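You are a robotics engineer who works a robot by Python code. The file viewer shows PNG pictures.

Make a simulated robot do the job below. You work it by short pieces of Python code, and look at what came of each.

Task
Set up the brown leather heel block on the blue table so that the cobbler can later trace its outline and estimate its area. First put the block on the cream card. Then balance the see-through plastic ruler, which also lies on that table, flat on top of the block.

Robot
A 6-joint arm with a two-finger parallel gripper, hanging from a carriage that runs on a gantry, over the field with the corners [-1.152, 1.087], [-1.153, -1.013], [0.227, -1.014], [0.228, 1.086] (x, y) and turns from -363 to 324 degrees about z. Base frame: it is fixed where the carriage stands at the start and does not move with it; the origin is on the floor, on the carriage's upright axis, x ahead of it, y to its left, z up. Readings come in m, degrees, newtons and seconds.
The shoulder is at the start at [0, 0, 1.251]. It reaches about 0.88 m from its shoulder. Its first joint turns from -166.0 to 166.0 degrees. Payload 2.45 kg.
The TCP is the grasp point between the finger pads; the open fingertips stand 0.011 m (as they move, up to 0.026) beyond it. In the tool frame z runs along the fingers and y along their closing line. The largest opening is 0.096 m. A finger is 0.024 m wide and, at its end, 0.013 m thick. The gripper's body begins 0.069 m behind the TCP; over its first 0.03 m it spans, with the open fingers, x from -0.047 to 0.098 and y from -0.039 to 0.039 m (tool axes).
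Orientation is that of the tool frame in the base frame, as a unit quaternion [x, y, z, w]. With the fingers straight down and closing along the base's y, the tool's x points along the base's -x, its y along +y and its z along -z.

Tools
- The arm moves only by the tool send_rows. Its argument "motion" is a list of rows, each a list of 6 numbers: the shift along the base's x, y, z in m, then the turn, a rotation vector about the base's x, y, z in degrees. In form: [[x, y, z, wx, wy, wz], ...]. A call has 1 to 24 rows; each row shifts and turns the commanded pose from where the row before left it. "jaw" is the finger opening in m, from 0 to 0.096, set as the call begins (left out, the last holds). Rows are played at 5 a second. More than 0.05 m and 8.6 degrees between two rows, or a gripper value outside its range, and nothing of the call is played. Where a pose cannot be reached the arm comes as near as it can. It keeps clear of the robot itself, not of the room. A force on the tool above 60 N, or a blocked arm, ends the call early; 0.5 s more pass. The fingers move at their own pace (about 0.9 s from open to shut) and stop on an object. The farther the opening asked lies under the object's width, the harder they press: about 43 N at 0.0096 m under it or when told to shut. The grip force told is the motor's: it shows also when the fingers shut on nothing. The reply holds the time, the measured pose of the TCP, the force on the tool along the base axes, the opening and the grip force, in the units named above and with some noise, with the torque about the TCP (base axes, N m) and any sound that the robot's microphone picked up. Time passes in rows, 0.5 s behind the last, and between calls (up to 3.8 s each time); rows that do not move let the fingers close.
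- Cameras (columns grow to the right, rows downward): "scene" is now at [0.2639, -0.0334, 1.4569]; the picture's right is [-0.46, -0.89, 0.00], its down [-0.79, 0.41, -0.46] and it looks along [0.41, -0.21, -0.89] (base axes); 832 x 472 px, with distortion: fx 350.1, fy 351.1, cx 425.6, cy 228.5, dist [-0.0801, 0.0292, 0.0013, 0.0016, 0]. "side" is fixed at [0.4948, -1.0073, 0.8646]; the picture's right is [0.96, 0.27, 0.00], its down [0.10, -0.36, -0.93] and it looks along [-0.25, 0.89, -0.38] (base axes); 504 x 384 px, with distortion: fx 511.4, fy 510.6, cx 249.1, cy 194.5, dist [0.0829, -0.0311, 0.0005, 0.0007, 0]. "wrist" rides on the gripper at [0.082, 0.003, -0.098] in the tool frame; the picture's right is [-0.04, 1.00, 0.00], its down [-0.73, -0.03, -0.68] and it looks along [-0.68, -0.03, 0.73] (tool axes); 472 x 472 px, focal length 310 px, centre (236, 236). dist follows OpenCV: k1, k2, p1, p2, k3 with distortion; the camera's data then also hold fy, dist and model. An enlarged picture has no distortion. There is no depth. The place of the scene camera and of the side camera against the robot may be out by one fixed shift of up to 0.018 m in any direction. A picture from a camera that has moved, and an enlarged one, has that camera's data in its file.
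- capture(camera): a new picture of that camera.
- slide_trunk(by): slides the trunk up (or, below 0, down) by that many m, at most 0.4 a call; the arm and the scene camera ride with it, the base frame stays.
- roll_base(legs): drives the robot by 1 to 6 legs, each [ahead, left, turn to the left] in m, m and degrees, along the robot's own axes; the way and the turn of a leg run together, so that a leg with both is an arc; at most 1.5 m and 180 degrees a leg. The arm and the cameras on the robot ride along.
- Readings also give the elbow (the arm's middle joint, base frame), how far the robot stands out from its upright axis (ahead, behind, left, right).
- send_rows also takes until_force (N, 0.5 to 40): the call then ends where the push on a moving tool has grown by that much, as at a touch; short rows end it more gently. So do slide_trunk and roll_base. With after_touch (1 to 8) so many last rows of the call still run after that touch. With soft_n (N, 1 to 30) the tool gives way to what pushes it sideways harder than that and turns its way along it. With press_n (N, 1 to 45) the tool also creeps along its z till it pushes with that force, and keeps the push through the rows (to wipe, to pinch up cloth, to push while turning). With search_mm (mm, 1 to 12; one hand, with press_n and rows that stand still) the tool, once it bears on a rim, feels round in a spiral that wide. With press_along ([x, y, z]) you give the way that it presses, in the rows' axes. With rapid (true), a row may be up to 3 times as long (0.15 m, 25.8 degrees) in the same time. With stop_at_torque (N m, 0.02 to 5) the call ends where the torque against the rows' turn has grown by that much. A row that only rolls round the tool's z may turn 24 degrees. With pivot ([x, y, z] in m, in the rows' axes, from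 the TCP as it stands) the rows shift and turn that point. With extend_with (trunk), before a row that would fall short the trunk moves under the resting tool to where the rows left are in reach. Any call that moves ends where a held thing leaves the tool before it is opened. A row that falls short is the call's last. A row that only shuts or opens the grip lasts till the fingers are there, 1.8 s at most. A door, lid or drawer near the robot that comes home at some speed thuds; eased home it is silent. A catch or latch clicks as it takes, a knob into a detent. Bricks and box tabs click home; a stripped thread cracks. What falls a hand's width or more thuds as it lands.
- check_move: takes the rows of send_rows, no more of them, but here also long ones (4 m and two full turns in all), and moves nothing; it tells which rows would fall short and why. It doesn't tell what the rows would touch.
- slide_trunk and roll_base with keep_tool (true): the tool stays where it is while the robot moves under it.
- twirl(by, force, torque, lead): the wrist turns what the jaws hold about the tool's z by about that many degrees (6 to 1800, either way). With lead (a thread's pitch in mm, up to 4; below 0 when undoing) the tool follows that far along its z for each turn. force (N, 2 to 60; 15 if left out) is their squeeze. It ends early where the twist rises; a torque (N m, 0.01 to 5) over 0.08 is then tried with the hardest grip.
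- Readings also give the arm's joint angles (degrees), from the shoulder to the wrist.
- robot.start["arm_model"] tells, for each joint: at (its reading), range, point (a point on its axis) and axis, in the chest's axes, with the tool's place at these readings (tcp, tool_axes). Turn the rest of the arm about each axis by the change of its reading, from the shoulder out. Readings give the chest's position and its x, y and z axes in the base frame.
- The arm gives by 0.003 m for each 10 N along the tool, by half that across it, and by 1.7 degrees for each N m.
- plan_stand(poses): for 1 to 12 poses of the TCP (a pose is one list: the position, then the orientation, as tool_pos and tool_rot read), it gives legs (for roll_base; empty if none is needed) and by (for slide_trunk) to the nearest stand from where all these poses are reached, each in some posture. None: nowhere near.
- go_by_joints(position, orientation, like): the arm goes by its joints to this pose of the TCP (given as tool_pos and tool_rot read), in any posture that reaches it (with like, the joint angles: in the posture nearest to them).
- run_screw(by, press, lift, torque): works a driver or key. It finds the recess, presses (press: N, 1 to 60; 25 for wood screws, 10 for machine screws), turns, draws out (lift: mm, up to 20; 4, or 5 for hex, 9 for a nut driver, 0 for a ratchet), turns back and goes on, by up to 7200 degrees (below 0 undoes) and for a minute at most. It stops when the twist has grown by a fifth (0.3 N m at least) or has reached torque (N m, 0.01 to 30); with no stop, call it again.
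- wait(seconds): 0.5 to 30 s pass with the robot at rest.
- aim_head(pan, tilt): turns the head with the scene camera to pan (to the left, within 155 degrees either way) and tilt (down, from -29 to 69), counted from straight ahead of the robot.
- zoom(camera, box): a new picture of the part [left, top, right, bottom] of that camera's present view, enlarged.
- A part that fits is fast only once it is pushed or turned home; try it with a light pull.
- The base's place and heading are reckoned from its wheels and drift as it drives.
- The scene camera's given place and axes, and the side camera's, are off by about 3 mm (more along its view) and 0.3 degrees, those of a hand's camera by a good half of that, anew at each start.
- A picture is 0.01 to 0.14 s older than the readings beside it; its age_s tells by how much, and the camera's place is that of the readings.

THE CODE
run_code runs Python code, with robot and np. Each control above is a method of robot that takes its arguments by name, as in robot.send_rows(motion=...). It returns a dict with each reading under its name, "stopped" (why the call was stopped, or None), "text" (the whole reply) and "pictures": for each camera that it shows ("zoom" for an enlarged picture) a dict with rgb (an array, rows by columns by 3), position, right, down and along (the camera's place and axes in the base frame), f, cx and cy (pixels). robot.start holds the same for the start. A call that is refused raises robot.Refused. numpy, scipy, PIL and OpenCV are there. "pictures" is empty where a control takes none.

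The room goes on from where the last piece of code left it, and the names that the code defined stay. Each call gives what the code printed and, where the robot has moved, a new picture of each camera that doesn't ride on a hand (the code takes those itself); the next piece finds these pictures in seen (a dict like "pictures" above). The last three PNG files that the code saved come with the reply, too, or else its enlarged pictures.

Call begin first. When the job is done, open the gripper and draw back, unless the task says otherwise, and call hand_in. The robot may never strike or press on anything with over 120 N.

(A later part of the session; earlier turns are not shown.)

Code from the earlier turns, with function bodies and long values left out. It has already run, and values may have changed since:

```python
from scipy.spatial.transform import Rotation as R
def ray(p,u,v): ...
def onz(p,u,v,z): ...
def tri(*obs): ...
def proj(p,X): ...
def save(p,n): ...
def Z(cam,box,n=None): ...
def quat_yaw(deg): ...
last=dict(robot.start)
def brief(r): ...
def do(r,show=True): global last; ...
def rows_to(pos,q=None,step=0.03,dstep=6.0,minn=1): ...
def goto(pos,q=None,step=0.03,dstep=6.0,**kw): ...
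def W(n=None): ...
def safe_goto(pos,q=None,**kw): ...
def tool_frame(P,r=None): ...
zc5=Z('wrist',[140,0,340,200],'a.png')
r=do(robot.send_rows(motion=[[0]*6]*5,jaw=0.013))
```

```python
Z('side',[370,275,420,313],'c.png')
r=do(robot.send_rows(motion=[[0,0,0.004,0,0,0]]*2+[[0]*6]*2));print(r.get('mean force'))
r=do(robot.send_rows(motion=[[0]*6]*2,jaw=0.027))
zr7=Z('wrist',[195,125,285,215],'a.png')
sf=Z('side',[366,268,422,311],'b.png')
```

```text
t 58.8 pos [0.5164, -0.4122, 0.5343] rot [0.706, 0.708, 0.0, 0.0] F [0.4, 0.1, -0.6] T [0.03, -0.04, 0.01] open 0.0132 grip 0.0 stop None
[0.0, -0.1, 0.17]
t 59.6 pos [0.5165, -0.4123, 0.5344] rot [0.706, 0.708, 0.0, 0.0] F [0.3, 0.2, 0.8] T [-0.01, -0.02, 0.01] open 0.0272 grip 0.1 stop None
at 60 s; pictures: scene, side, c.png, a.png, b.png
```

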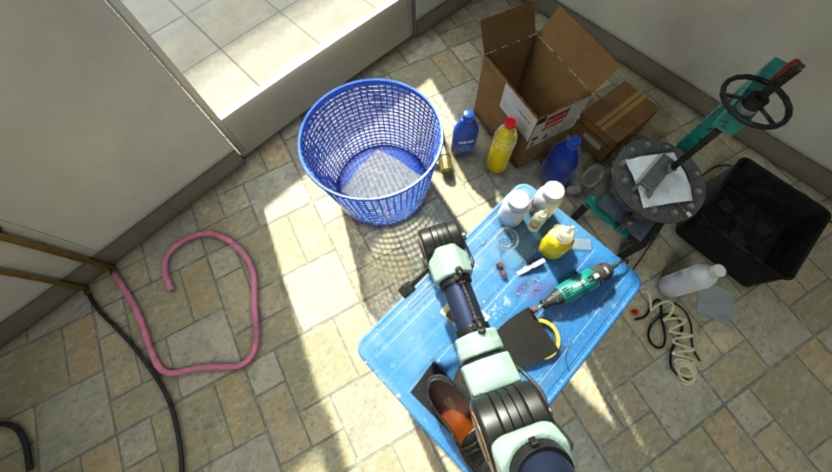

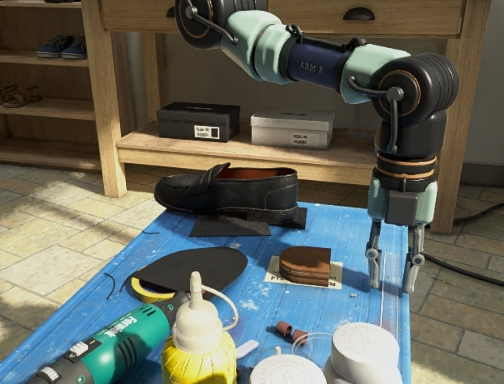

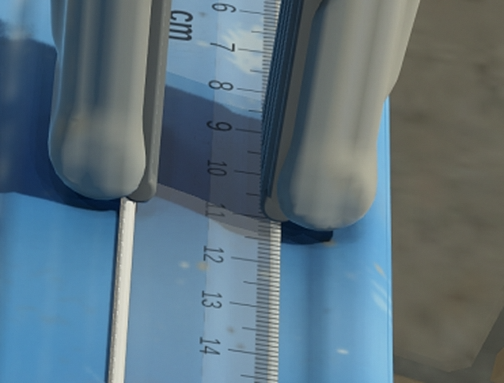

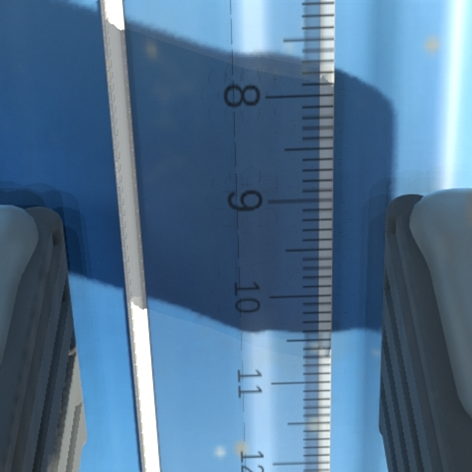

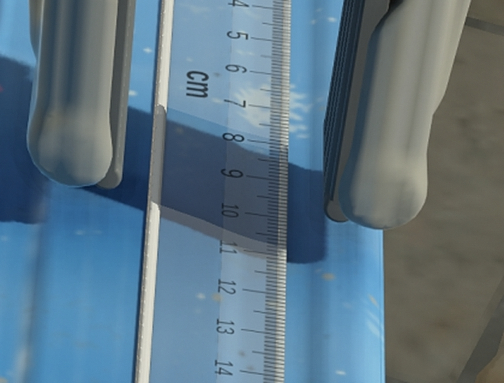

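```python
r=do(robot.send_rows(motion=[[0]*6]*3,jaw=0.002))
r=do(robot.send_rows(motion=[[0,0,-0.001,0,0,0]]*12,until_force=2.5))
r=do(robot.send_rows(motion=[[0]*6]*4,press_n=3));print(r.get('mean force'))
zA=Z('wrist',[160,70,320,230],'c.png')
r=do(robot.send_rows(motion=[[-0.0003,0.004,0,0,0,0]]*6,press_n=3))
zB=Z('wrist',[160,70,320,230],'a.png')
Z('side',[340,220,450,330],'b.png')
```

```text
t 60.8 pos [0.5165, -0.4123, 0.5344] rot [0.706, 0.708, 0.0, 0.0] F [0.0, 0.9, 1.2] T [0.02, 0.01, 0.0] open 0.0026 grip 0.2 stop None
t 63.0 pos [0.5187, -0.4125, 0.5276] rot [0.706, 0.708, 0.0, 0.0] F [-0.4, 1.1, 1.0] T [0.03, 0.01, 0.01] open 0.0 grip 9.1 stop stopped in row 9: the force on the tool changed by as much as was asked; the commanded pose now lies on the row's line, as far along as the tool got
t 64.2 pos [0.5181, -0.4116, 0.5269] rot [0.706, 0.708, 0.001, 0.001] F [-0.4, 0.2, 1.6] T [0.04, 0.0, -0.03] open 0.0 grip 0.1 stop None
[-0.01, -0.12, 2.29]
t 65.8 pos [0.5169, -0.3885, 0.526] rot [0.706, 0.708, -0.001, 0.001] F [0.1, -1.6, 2.8] T [-0.02, -0.05, 0.01] open 0.0 grip 11.2 stop None
at 66 s; pictures: scene, side, c.png, a.png, b.png
```

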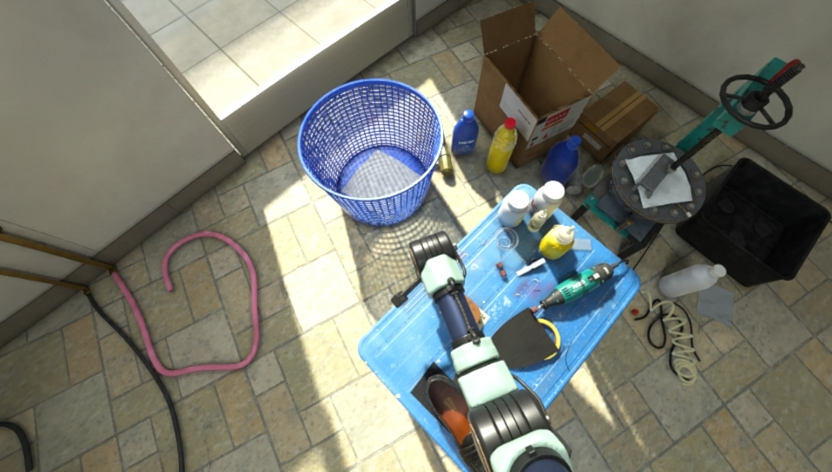

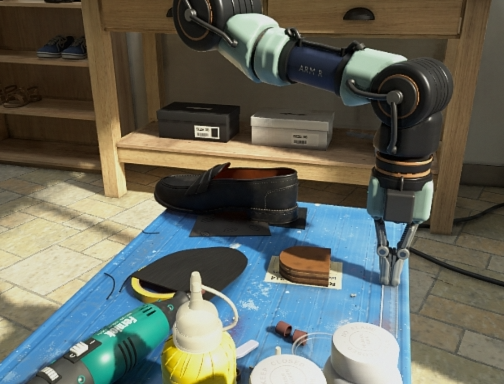

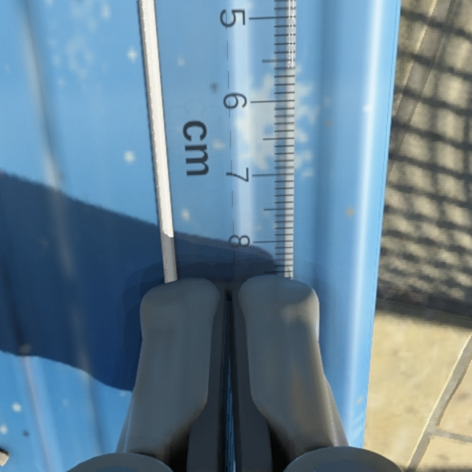

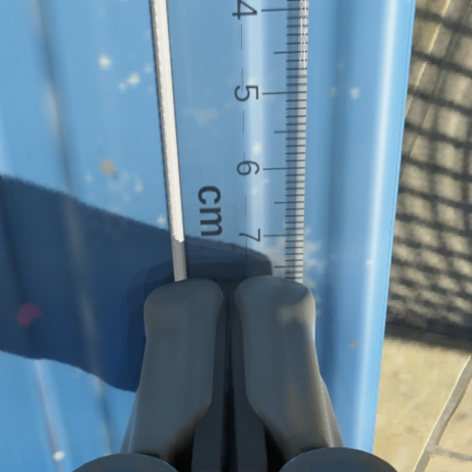

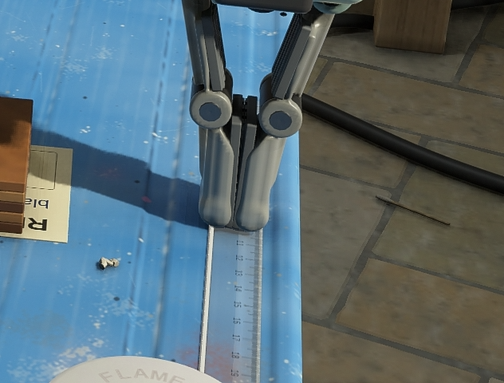

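```python
r=do(robot.send_rows(motion=[[0]*6]*4,press_n=5));print(r.get('mean force'))
zA=Z('wrist',[160,70,320,230],'c.png')
r=do(robot.send_rows(motion=[[-0.0002,0.003,0,0,0,0]]*10,press_n=5))
zB=Z('wrist',[160,70,320,230],'a.png')
Z('side',[340,210,450,330],'b.png')
```

```text
t 67.0 pos [0.5155, -0.3879, 0.5265] rot [0.706, 0.708, 0.0, 0.002] F [0.2, -1.2, 2.8] T [-0.03, -0.04, 0.0] open 0.0 grip 11.3 stop None
[0.24, -1.09, 4.27]
t 69.4 pos [0.5152, -0.3578, 0.5259] rot [0.706, 0.708, -0.001, 0.001] F [-0.4, -2.1, 3.7] T [0.01, -0.01, 0.01] open 0.0 grip 11.3 stop None
at 69 s; pictures: scene, side, c.png, a.png, b.png
```

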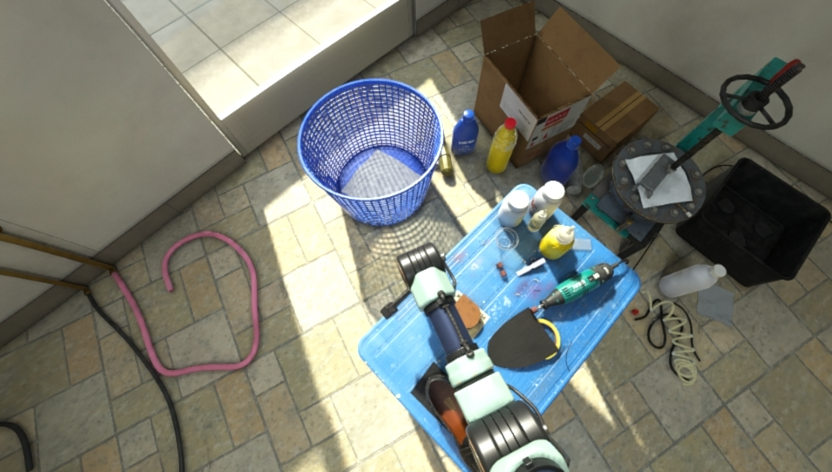

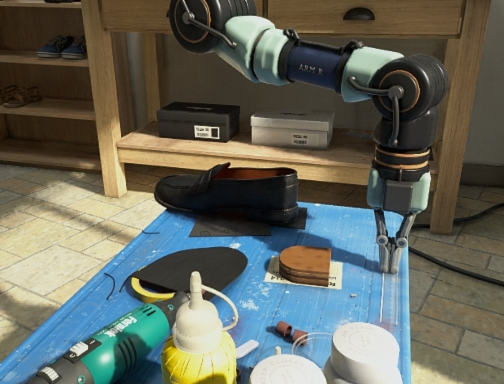

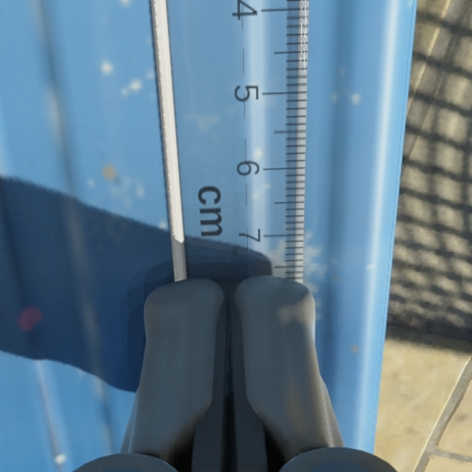

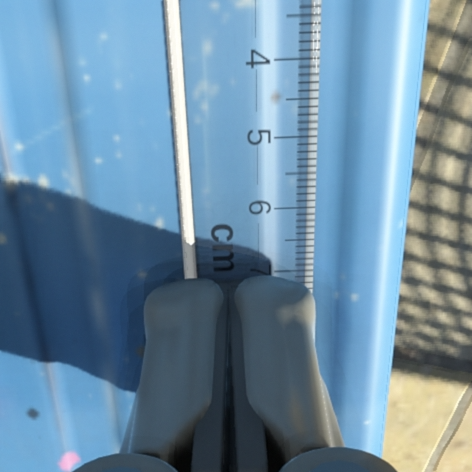

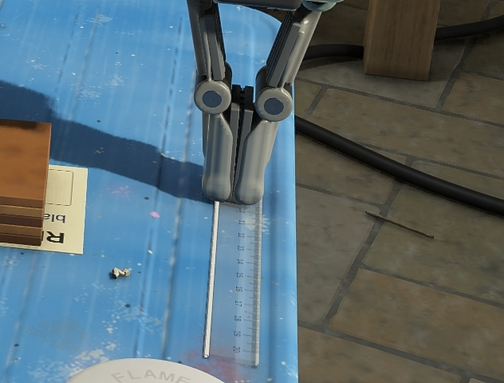

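```python
def repress(dx,dy,f=5):
    do(robot.send_rows(motion=[[0,0,0.003,0,0,0]]*2))
    do(robot.send_rows(motion=[[dx/3,dy/3,0,0,0,0]]*3+[[0]*6]))
    do(robot.send_rows(motion=[[0,0,-0.001,0,0,0]]*10,until_force=2.5))
    r=do(robot.send_rows(motion=[[0]*6]*4,press_n=f));print(r.get('mean force'))
repress(0.003,-0.028)
zA=Z('wrist',[160,70,320,230],'c.png')
r=do(robot.send_rows(motion=[[-0.0002,0.003,0,0,0,0]]*23,press_n=5))
zB=W('a.png')
Z('side',[340,200,450,320],'b.png')
```

```text
t 70.3 pos [0.514, -0.3572, 0.5293] rot [0.706, 0.708, 0.0, 0.0] F [0.2, -0.3, 0.7] T [0.02, -0.03, -0.03] open 0.0024 grip 0.1 stop stopped in row 2: the held thing left the tool; the commanded pose is now the measured one
t 71.5 pos [0.5192, -0.3847, 0.5278] rot [0.706, 0.708, 0.0, 0.0] F [0.5, 0.0, -1.2] T [0.02, -0.01, 0.03] open 0.0024 grip 0.2 stop None
t 72.9 pos [0.5195, -0.3843, 0.5274] rot [0.706, 0.708, 0.001, 0.001] F [0.7, 1.0, 3.4] T [-0.03, -0.02, -0.02] open 0.0017 grip 0.0 stop stopped in row 5: the force on the tool changed by as much as was asked; the commanded pose now lies on the row's line, as far along as the tool got
t 73.8 pos [0.5192, -0.3841, 0.5269] rot [0.706, 0.708, 0.0, 0.002] F [0.2, -0.5, 4.5] T [-0.01, 0.0, 0.0] open 0.0 grip 11.1 stop None
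[-0.36, -0.31, 3.56]
t 78.8 pos [0.5133, -0.3189, 0.5261] rot [0.706, 0.708, 0.0, 0.002] F [-0.7, -2.0, 5.0] T [-0.02, 0.02, 0.0] open 0.0 grip 10.6 stop None
at 79 s; pictures: scene, side, c.png, a.png, b.png
```

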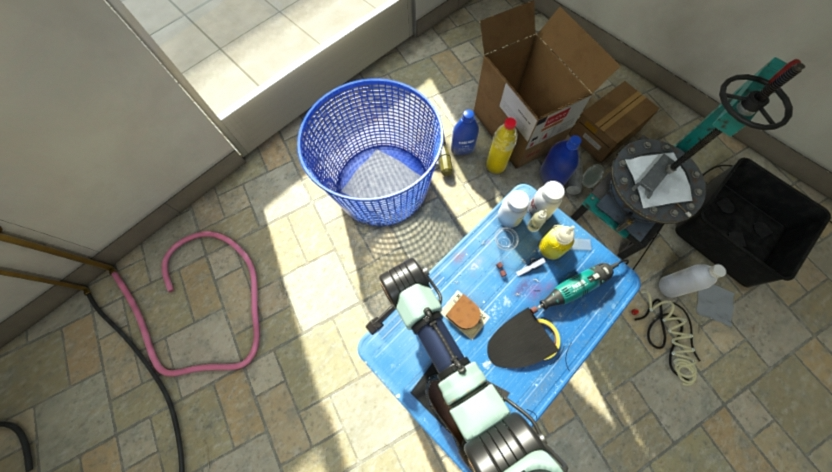

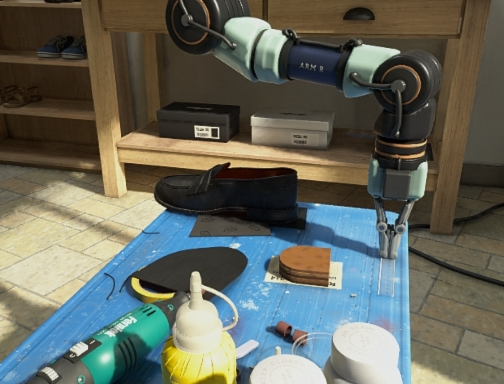

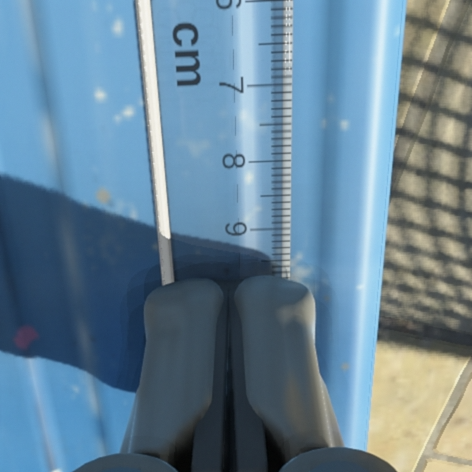

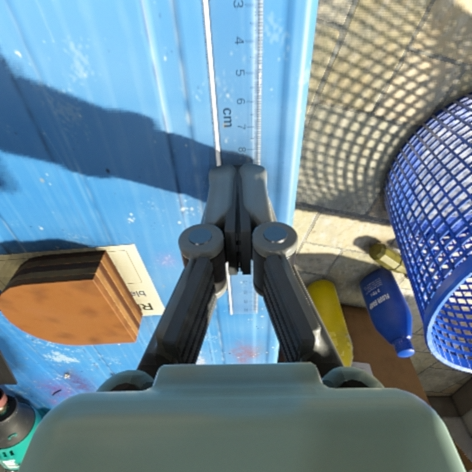

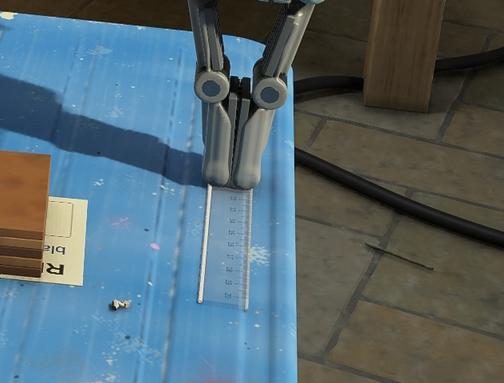

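```python
r=do(robot.send_rows(motion=[[-0.0002,0.003,0,0,0,0]]*23,press_n=5))
zB=W('a.png')
sB=Z('side',[330,180,450,300],'b.png')
```

```text
t 83.9 pos [0.5082, -0.2483, 0.5271] rot [0.706, 0.708, 0.0, 0.002] F [0.8, -2.1, 6.0] T [-0.04, 0.03, 0.01] open 0.0 grip 11.4 stop None
at 84 s; pictures: scene, side, a.png, b.png
```

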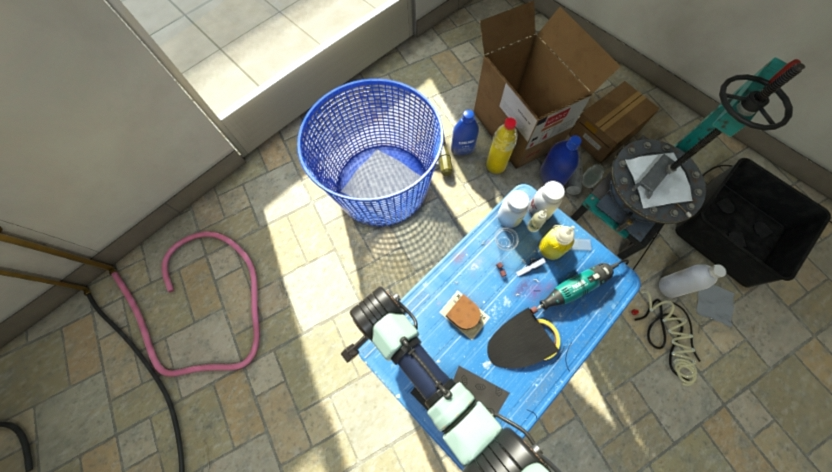

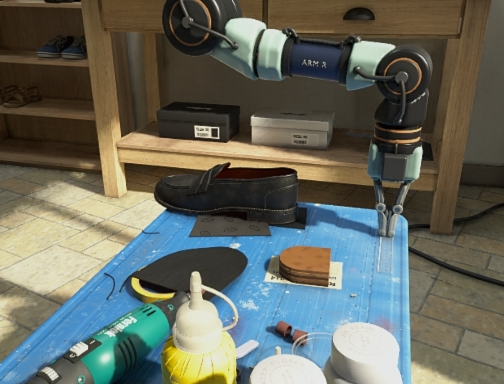

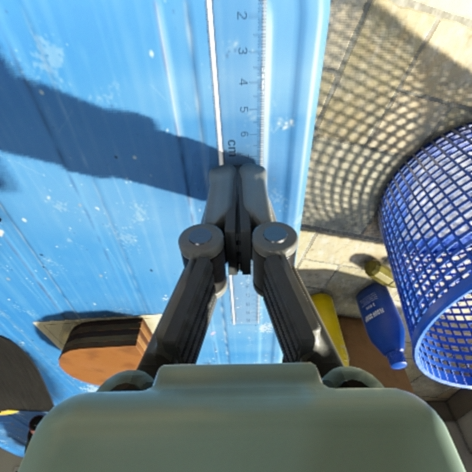

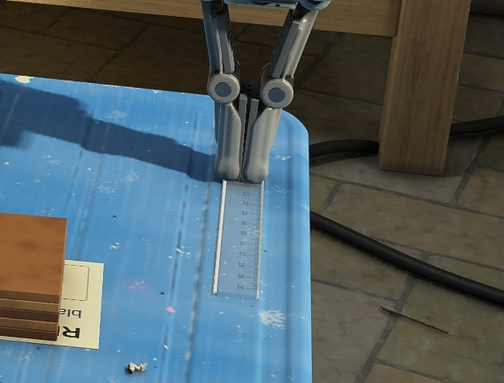

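```python
def repress(dx,dy,f=5):
    r=do(robot.send_rows(motion=[[0,0,0.003,0,0,0]]*2))
    if last['tool_pos'][2]<0.531: do(robot.send_rows(motion=[[0,0,0.002,0,0,0]]*2))
    do(robot.send_rows(motion=[[dx/3,dy/3,0,0,0,0]]*3+[[0]*6]))
    do(robot.send_rows(motion=[[0,0,-0.001,0,0,0]]*10,until_force=2.5))
    r=do(robot.send_rows(motion=[[0]*6]*4,press_n=f));print(r.get('mean force'))
repress(0.002,-0.033)
zA=Z('wrist',[160,70,320,230],'c.png')
r=do(robot.send_rows(motion=[[-0.0001,0.003,0,0,0,0]]*20,press_n=5))
zB=W('a.png')
sB=Z('side',[340,180,440,280],'b.png')
```

```text
t 84.8 pos [0.5077, -0.2462, 0.5291] rot [0.706, 0.708, 0.0, 0.0] F [-0.2, -0.2, 0.2] T [-0.01, 0.02, -0.01] open 0.0021 grip 0.0 stop stopped in row 2: the held thing left the tool; the commanded pose is now the measured one
t 85.4 pos [0.508, -0.2465, 0.5337] rot [0.706, 0.708, 0.001, 0.001] F [0.1, 0.4, 0.2] T [-0.03, 0.01, 0.03] open 0.0021 grip 0.2 stop None
t 86.6 pos [0.5085, -0.281, 0.5331] rot [0.706, 0.708, 0.0, 0.0] F [0.6, 0.3, 0.1] T [0.03, 0.0, -0.03] open 0.0021 grip 0.0 stop None
t 88.5 pos [0.5103, -0.2805, 0.5283] rot [0.706, 0.708, 0.0, 0.0] F [-0.4, -0.1, -0.4] T [-0.01, 0.0, -0.01] open 0.0018 grip 0.1 stop stopped in row 7: the force on the tool changed by as much as was asked; the commanded pose now lies on the row's line, as far along as the tool got
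t 89.5 pos [0.5095, -0.2805, 0.5272] rot [0.706, 0.708, 0.0, 0.0] F [-1.1, 0.6, 5.7] T [0.01, 0.01, 0.0] open 0.0 grip 11.1 stop None
[-1.06, 0.08, 3.91]
t 93.5 pos [0.5081, -0.2325, 0.5277] rot [0.706, 0.708, 0.0, 0.0] F [0.5, -0.3, 1.9] T [0.02, -0.02, -0.01] open 0.0 grip 0.0 stop stopped in row 18: the held thing left the tool; the commanded pose is now the measured one
at 93 s; pictures: scene, side, c.png, a.png, b.png
```

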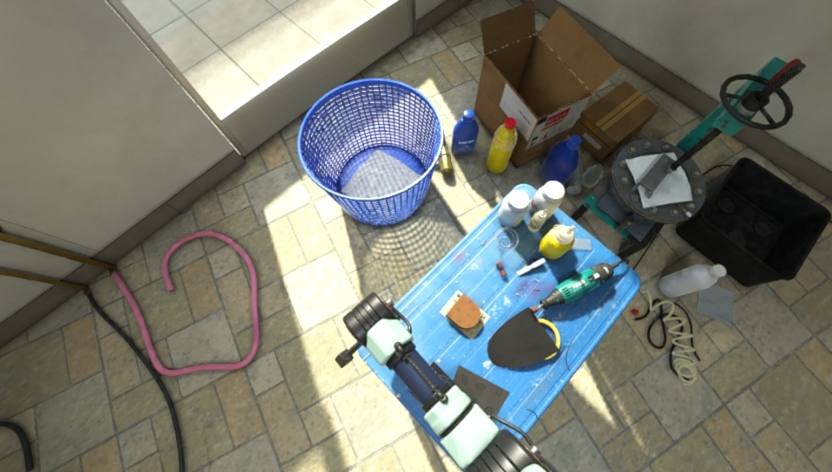

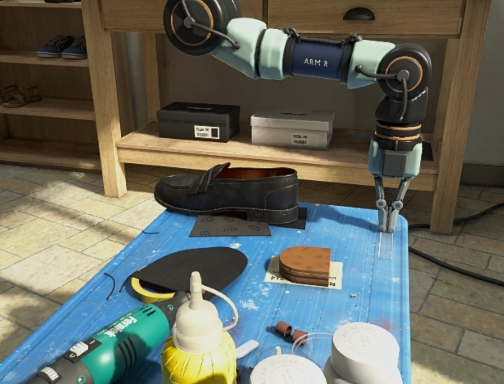

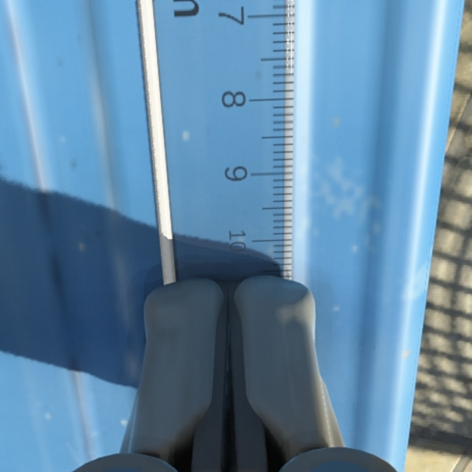

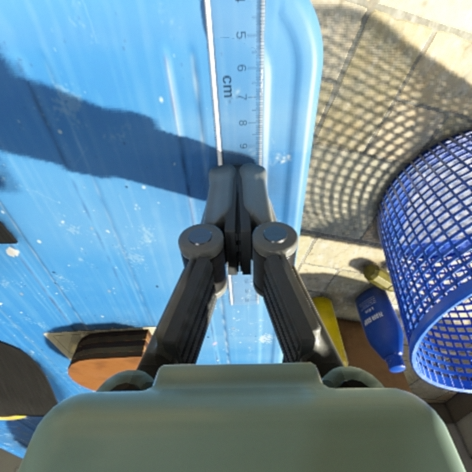

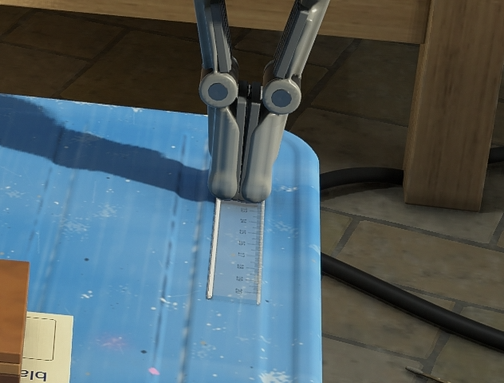

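```python
r=do(robot.send_rows(motion=[[0]*6]*3,press_n=5))
r=do(robot.send_rows(motion=[[-0.0001,0.003,0,0,0,0]]*12,press_n=5))
zB=W('c.png')
r=do(robot.send_rows(motion=[[0,0,0.003,0,0,0]]*2))
r=do(robot.send_rows(motion=[[0,0,0.01,0,0,0]]*3))
r=do(robot.send_rows(motion=[[0]*6]*2,jaw=0.04))
r=safe_goto([0.507,-0.145,0.575],quat_yaw(-90),step=0.015)
r=do(robot.wait(seconds=0.5))
w16=W('a.png')
sB=Z('side',[340,170,440,270],'b.png')
```

```text
t 94.2 pos [0.5085, -0.2326, 0.5275] rot [0.706, 0.708, 0.0, 0.0] F [-1.0, 0.2, 5.5] T [0.03, 0.04, -0.03] open 0.0 grip 11.5 stop None
t 97.0 pos [0.5077, -0.1975, 0.5276] rot [0.706, 0.708, 0.0, 0.002] F [-0.8, -1.2, 5.4] T [-0.03, -0.01, 0.01] open 0.0 grip 11.6 stop None
t 97.8 pos [0.5072, -0.1953, 0.5288] rot [0.707, 0.707, 0.0, 0.0] F [0.4, -0.8, 0.5] T [-0.02, -0.02, -0.02] open 0.0021 grip 0.0 stop stopped in row 2: the held thing left the tool; the commanded pose is now the measured one
t 98.8 pos [0.506, -0.1976, 0.5585] rot [0.707, 0.708, 0.001, 0.002] F [0.9, 0.3, 0.6] T [-0.01, 0.02, 0.02] open 0.0021 grip 0.1 stop None
t 99.7 pos [0.5061, -0.1976, 0.5585] rot [0.707, 0.708, 0.001, 0.002] F [-0.5, 0.3, 0.1] T [-0.03, 0.0, -0.03] open 0.0401 grip 0.0 stop None
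t 101.0 pos [0.5085, -0.1437, 0.5743] rot [0.706, 0.708, 0.0, -0.001] F [0.3, -0.6, 0.0] T [-0.02, -0.02, 0.01] open 0.0401 grip 0.2 stop None
t 101.5 pos [0.5086, -0.1441, 0.5742] rot [0.706, 0.708, 0.0, -0.001] F [-0.9, 0.7, -0.3] T [-0.01, -0.01, 0.0] open 0.0401 grip 0.0 stop None
at 101 s; pictures: scene, side, c.png, a.png, b.png
```

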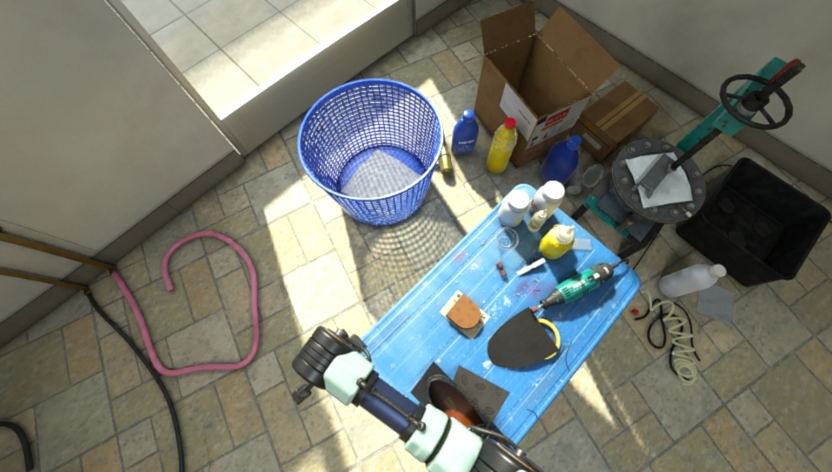

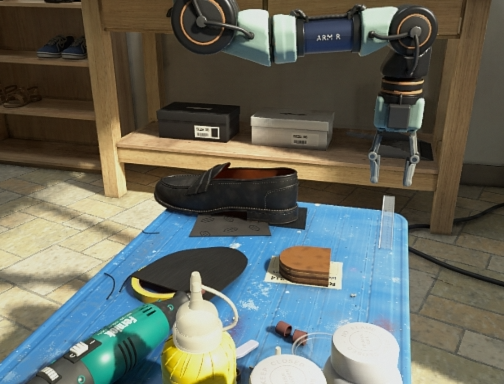

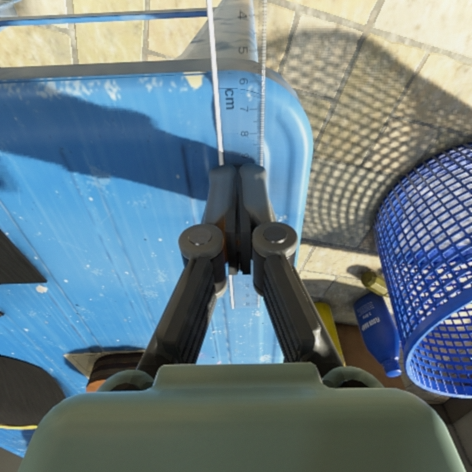

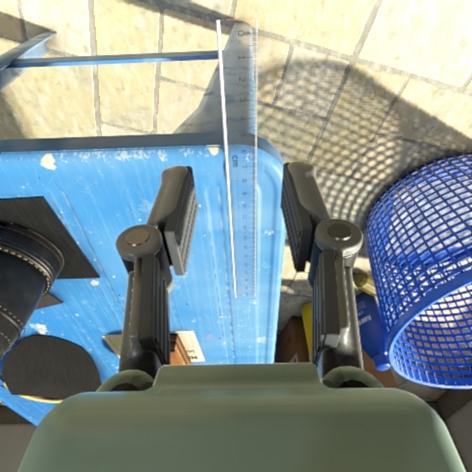

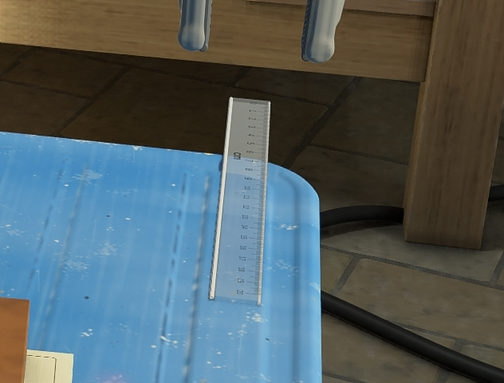

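```python
zr8=Z('wrist',[150,0,330,180],'a.png')
for n,a in [('L0',(217,20)),('R0',(257,19)),('Lend',(235,298)),('Rend',(256,297)),('edge',(190,146)),('edge2',(100,148))]:
    print(n,onz(w16,*a,0.503),tool_frame(onz(w16,*a,0.503)))
```

```text
L0 [ 0.5022 -0.0854  0.503 ] [ 0.0587 -0.0061  0.0713]
R0 [ 0.5204 -0.0857  0.503 ] [0.0583 0.012  0.0713]
Lend [ 0.5021 -0.2956  0.503 ] [-0.1516 -0.0069  0.071 ]
Rend [ 0.5212 -0.2948  0.503 ] [-0.1508  0.0123  0.071 ]
edge [ 0.4815 -0.146   0.503 ] [-0.0019 -0.027   0.0712]
edge2 [ 0.4282 -0.1453  0.503 ] [-0.0011 -0.0804  0.0713]
at 101 s; pictures: a.png
```

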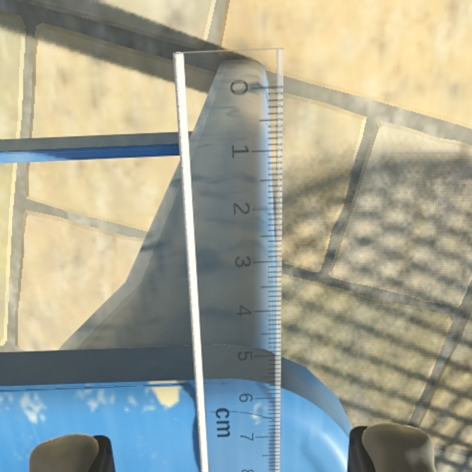

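```python
r=do(robot.send_rows(motion=[[0.0017/3,0.018/3,-0.012,0,0,0]]*3+[[0]*6]*2,jaw=0.034))
zr9=Z('wrist',[160,70,320,230],'c.png')
print(tool_frame(onz(zr9,236,236,0.503)))
r=do(robot.send_rows(motion=[[0,0,-0.002,0,0,0]]*8+[[0,0,-0.001,0,0,0]],until_force=3))
zr10=Z('wrist',[160,70,320,230],'a.png')
sB=Z('side',[355,170,425,240],'b.png')
```

```text
t 102.6 pos [0.5091, -0.1269, 0.5402] rot [0.706, 0.708, 0.0, -0.001] F [-1.1, 0.0, 0.0] T [-0.02, 0.01, -0.03] open 0.034 grip 0.2 stop None
[0.0109 0.0028 0.0372]
t 104.8 pos [0.5105, -0.1252, 0.5219] rot [0.706, 0.708, 0.0, -0.001] F [-0.2, -0.1, -0.7] T [0.01, 0.0, 0.0] open 0.034 grip 0.0 stop None
at 105 s; pictures: scene, side, c.png, a.png, b.png
```

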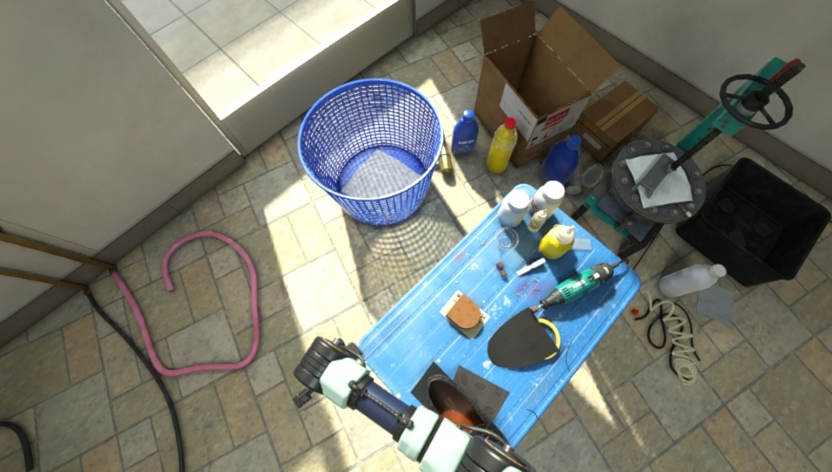

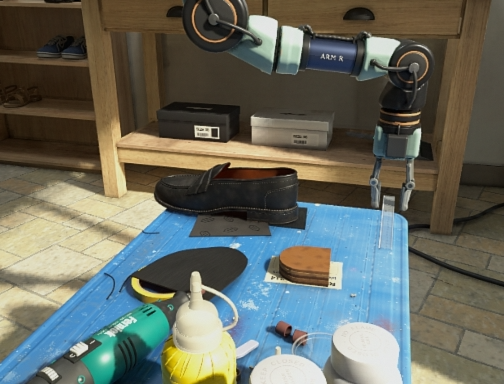

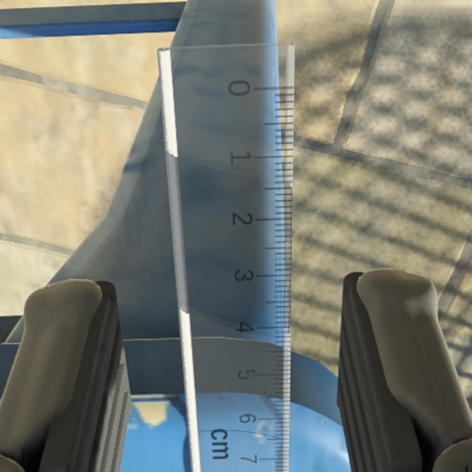

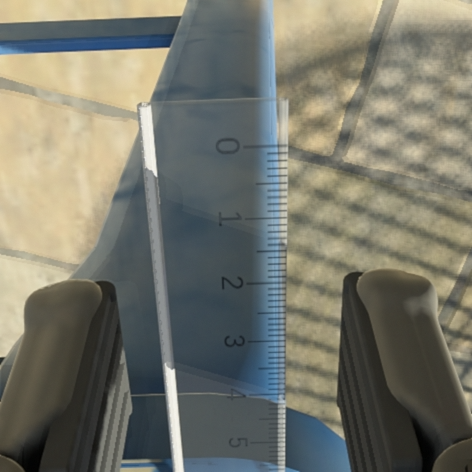

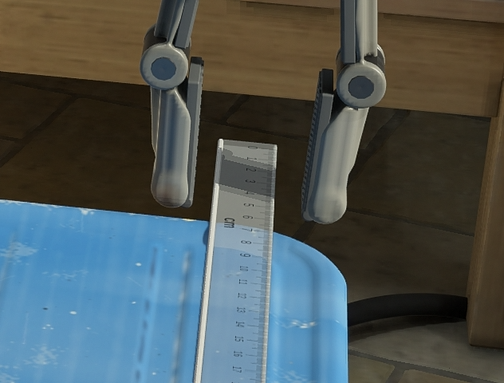

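```python
r=do(robot.send_rows(motion=[[-0.001,0,0,0,0,0]]+[[0]*6]*2,jaw=0.024))
r=do(robot.send_rows(motion=[[0]*6]*5,jaw=0.0145));print(r.get('mean force'))
zr11=Z('wrist',[160,70,320,230],'a.png')
sB=Z('side',[345,170,445,270],'b.png')
```

```text
t 105.8 pos [0.5102, -0.1243, 0.5223] rot [0.706, 0.708, 0.0, -0.001] F [-0.4, -1.1, -0.7] T [-0.02, 0.04, -0.02] open 0.0239 grip 0.0 stop None
t 107.2 pos [0.5102, -0.1243, 0.5223] rot [0.706, 0.708, 0.0, -0.001] F [0.4, 0.4, 0.4] T [0.01, 0.02, -0.06] open 0.0193 grip 13.4 stop None
[-0.1, -0.04, 0.0]
at 107 s; pictures: scene, side, a.png, b.png
```

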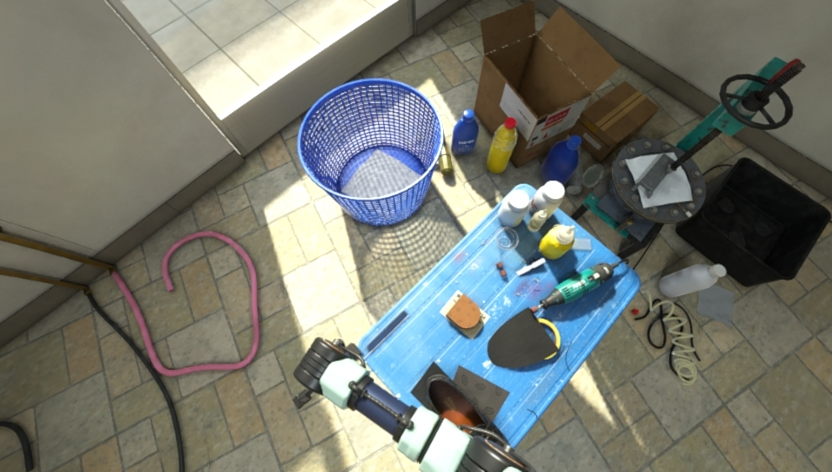

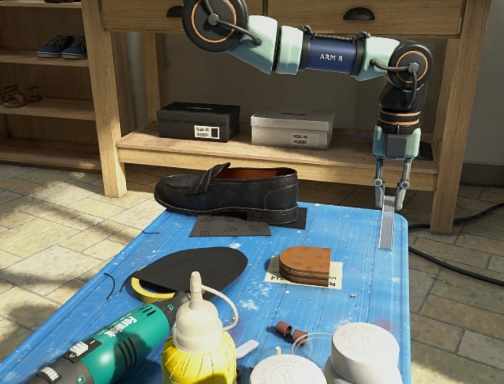

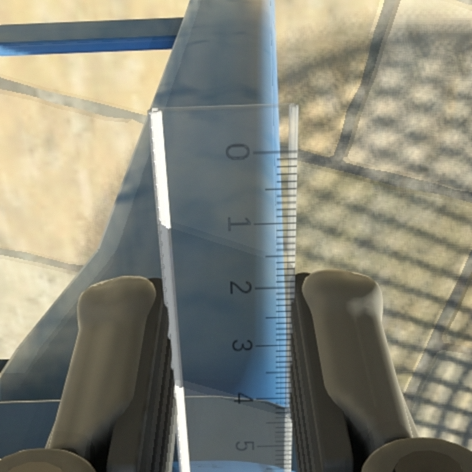

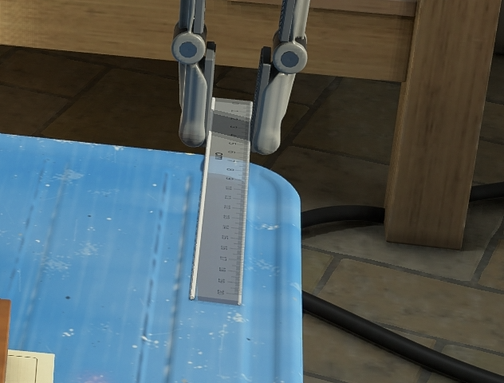

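```python
r=do(robot.send_rows(motion=[[0]*6]*3,jaw=0.0112))
r=do(robot.send_rows(motion=[[0,0,0.003,0,0,0]]*5+[[0]*6]*2))
w17=W('a.png')
sC=Z('side',[345,165,445,265],'b.png')
scC=Z('scene',[330,280,450,380],'c.png')
```

```text
t 108.2 pos [0.5102, -0.1243, 0.5224] rot [0.706, 0.708, 0.0, -0.001] F [-0.6, 0.3, 0.0] T [0.01, -0.01, 0.0] open 0.0193 grip 24.0 stop None
t 109.7 pos [0.5091, -0.1261, 0.536] rot [0.706, 0.708, 0.0, -0.001] F [0.0, -0.4, -0.6] T [0.01, -0.01, -0.03] open 0.0193 grip 24.6 stop None
at 110 s; pictures: scene, side, a.png, b.png, c.png
```

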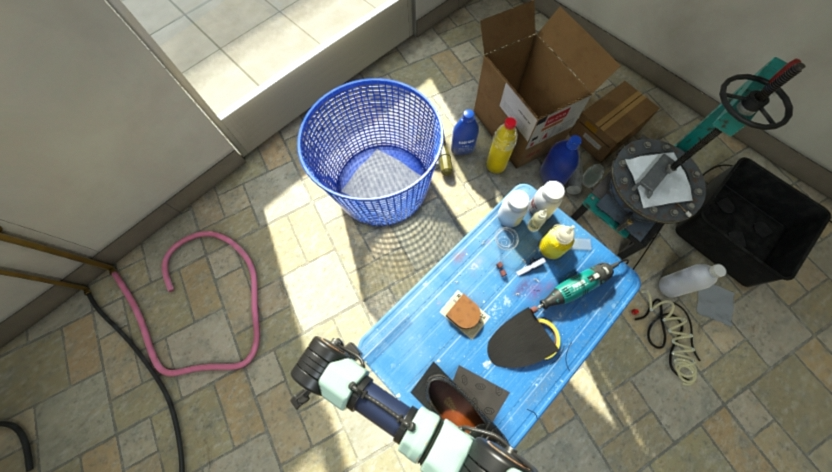

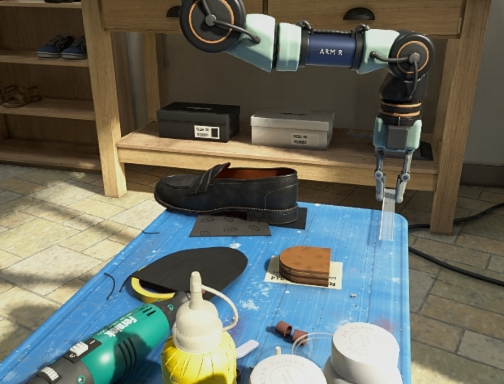

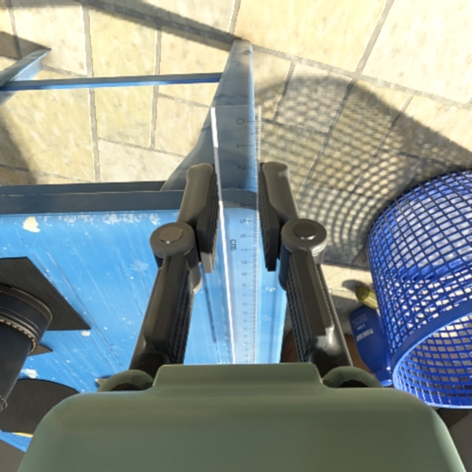

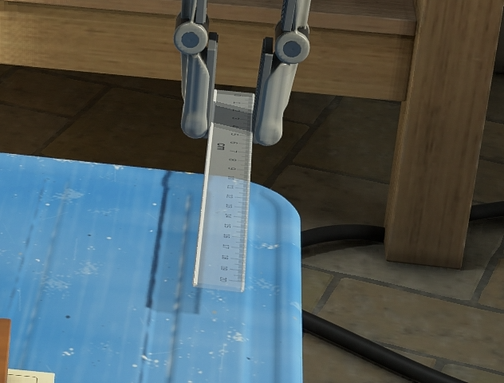

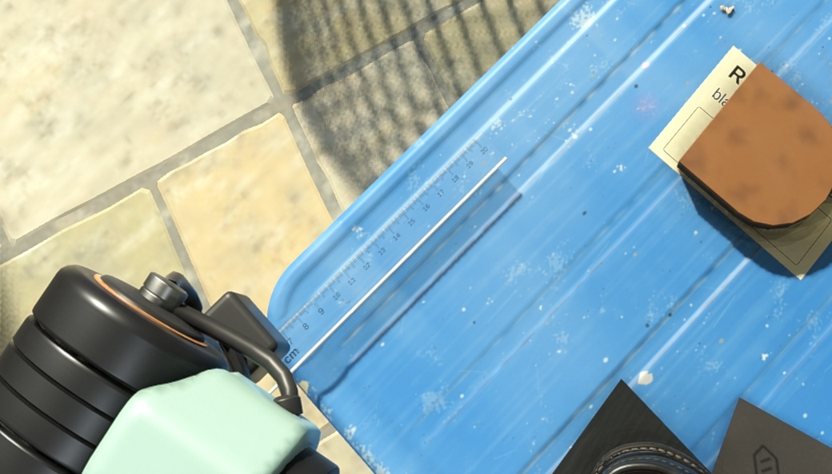

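```python
tz=last['tool_pos'][2]
e1=tool_frame(onz(w17,211,108,tz-0.0193));e2=tool_frame(onz(w17,260,106,tz-0.0193));print(e1,e2)
P=np.array([onz(zc5,*a,0.5225) for a in [(116,385),(339,377),(348,245),(95,248),(217,120)]]);print(P)
flat=(P[0]+P[1])/2; ax=(P[4]-flat); L=np.linalg.norm(ax); ax/=L
bc=flat+ax*0.031; print('block centre',bc,L,np.degrees(np.arctan2(-ax[1],-ax[0])))
cen_tool=np.array([(e1[0]+e2[0])/2-0.105,0.0013,0])
qP=quat_yaw(-85.7)
tcp=bc-R.from_quat(qP).apply(cen_tool); print(tcp)
r=do(robot.send_rows(motion=[[0,0,0.011,0,0,0]]*4))
r=safe_goto([0.49,-0.30,0.58],quat_yaw(-90),step=0.015)
r=safe_goto([tcp[0],tcp[1],0.58],qP,step=0.012)
r=do(robot.send_rows(motion=[[0,0,-0.008,0,0,0]]*3+[[0]*6]*2))
w18=W('a.png')
sC=Z('side',[250,200,380,320],'b.png')
scC=Z('scene',[420,270,520,360],'c.png')
```

```text
[ 0.0385 -0.007   0.0194] [0.0385 0.0116 0.0193]
[[ 0.4417 -0.4208  0.5225]
 [ 0.4367 -0.3552  0.5225]
 [ 0.3989 -0.3582  0.5225]
 [ 0.402  -0.4237  0.5225]
 [ 0.3717 -0.3929  0.5225]]
block centre [ 0.4082 -0.3902  0.5225] 0.067612260481467 4.115067867473546
[ 0.402  -0.324   0.5225]
t 110.9 pos [0.5097, -0.1255, 0.5806] rot [0.706, 0.708, 0.0, -0.001] F [0.3, 0.2, -0.4] T [0.0, 0.05, 0.01] open 0.0193 grip 24.5 stop None
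t 113.8 pos [0.4913, -0.2985, 0.5791] rot [0.706, 0.708, 0.0, -0.001] F [-0.5, 1.2, 0.2] T [-0.02, -0.02, -0.01] open 0.0193 grip 24.6 stop None
t 115.9 pos [0.4005, -0.3232, 0.5813] rot [0.682, 0.731, 0.0, 0.001] F [0.8, -0.1, -0.2] T [-0.03, 0.02, -0.02] open 0.0193 grip 24.8 stop None
t 116.9 pos [0.4006, -0.3249, 0.5551] rot [0.682, 0.731, 0.0, 0.001] F [0.2, -0.1, -0.5] T [0.0, 0.0, 0.02] open 0.0193 grip 24.4 stop None
at 117 s; pictures: scene, side, a.png, b.png, c.png
```

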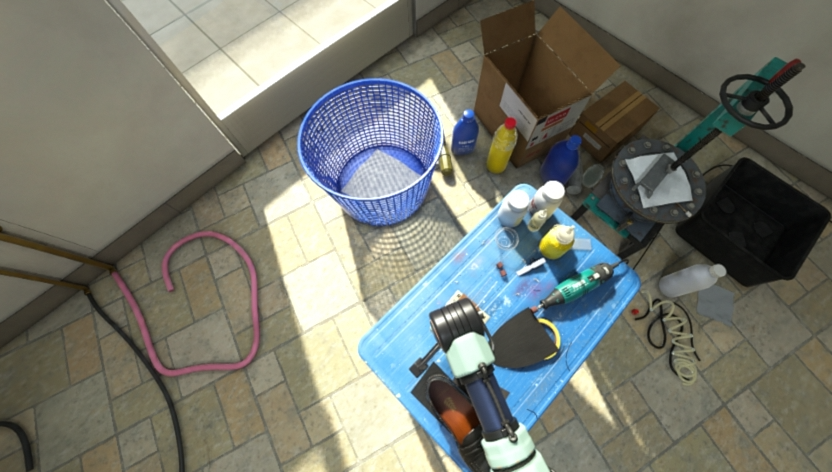

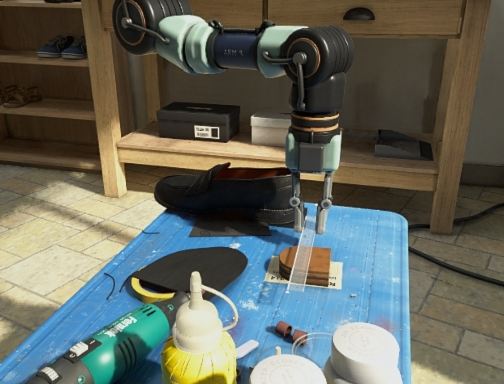

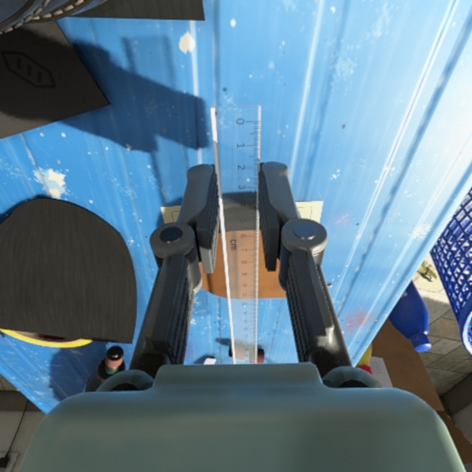

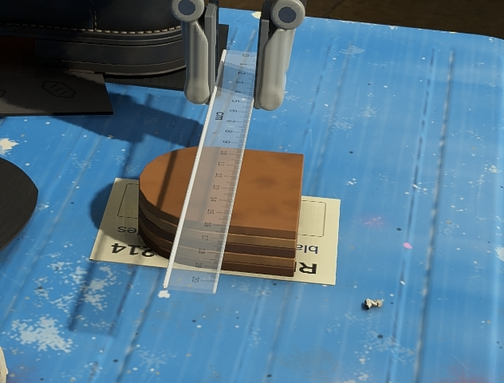

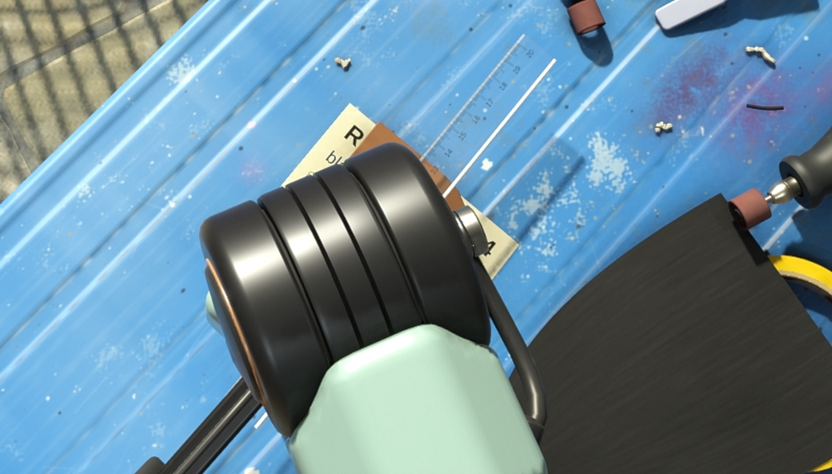

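```python
r=do(robot.send_rows(motion=[[0.002,0,-0.004,0,0,0]]*2+[[0]*6]*3))
zD=Z('wrist',[170,190,310,330],'a.png')
sD=Z('side',[262,215,352,299],'b.png')
```

```text
t 118.0 pos [0.403, -0.3236, 0.5485] rot [0.682, 0.731, 0.0, 0.001] F [0.2, -0.3, -0.1] T [0.03, 0.02, 0.01] open 0.0193 grip 24.4 stop None
at 118 s; pictures: scene, side, a.png, b.png
```

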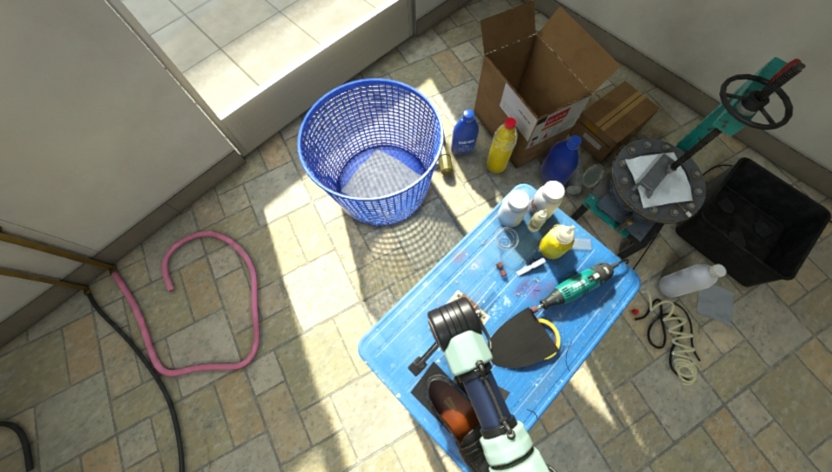

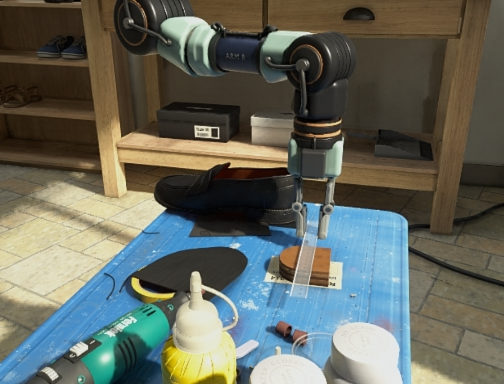

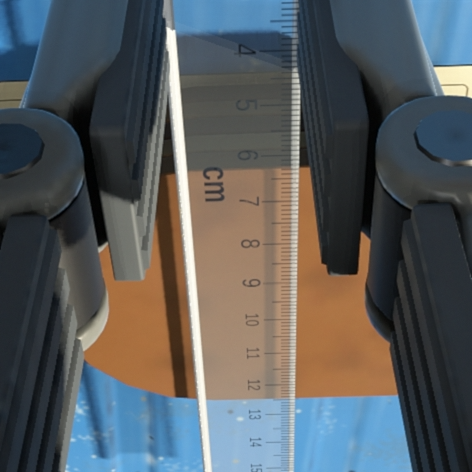

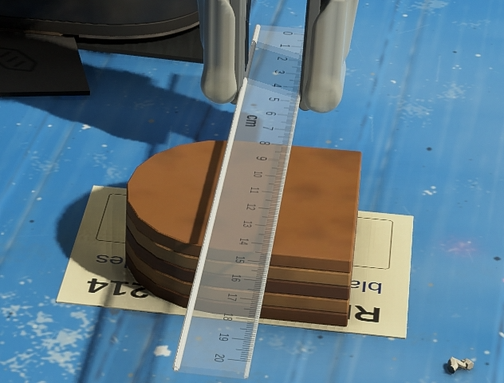

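```python
r=do(robot.send_rows(motion=[[0.0006,-0.001,-0.001,0,0,0]]*2+[[0]*6]*2))
r=do(robot.send_rows(motion=[[0,0,-0.0006,0,0,0]]*6,until_force=1.5))
r=do(robot.wait(seconds=0.8));print(r.get('mean force'))
zD=Z('wrist',[170,190,310,330],'a.png')
sD=Z('side',[262,215,352,299],'b.png')
```

```text
t 119.0 pos [0.4057, -0.3281, 0.5465] rot [0.682, 0.731, 0.0, 0.001] F [-0.1, -0.3, -0.7] T [0.0, -0.02, 0.01] open 0.0189 grip 24.9 stop None
t 120.6 pos [0.404, -0.3275, 0.5438] rot [0.682, 0.731, 0.0, 0.001] F [-0.4, 0.2, 0.6] T [-0.05, 0.02, 0.0] open 0.0189 grip 24.2 stop stopped in row 5: the force on the tool changed by as much as was asked; the commanded pose now lies on the row's line, as far along as the tool got
t 121.4 pos [0.404, -0.3275, 0.5438] rot [0.682, 0.731, 0.0, 0.001] F [0.1, -0.6, 1.2] T [-0.01, 0.0, -0.03] open 0.0189 grip 24.7 stop None
[-0.05, -0.18, 0.4]
at 121 s; pictures: scene, side, a.png, b.png
```

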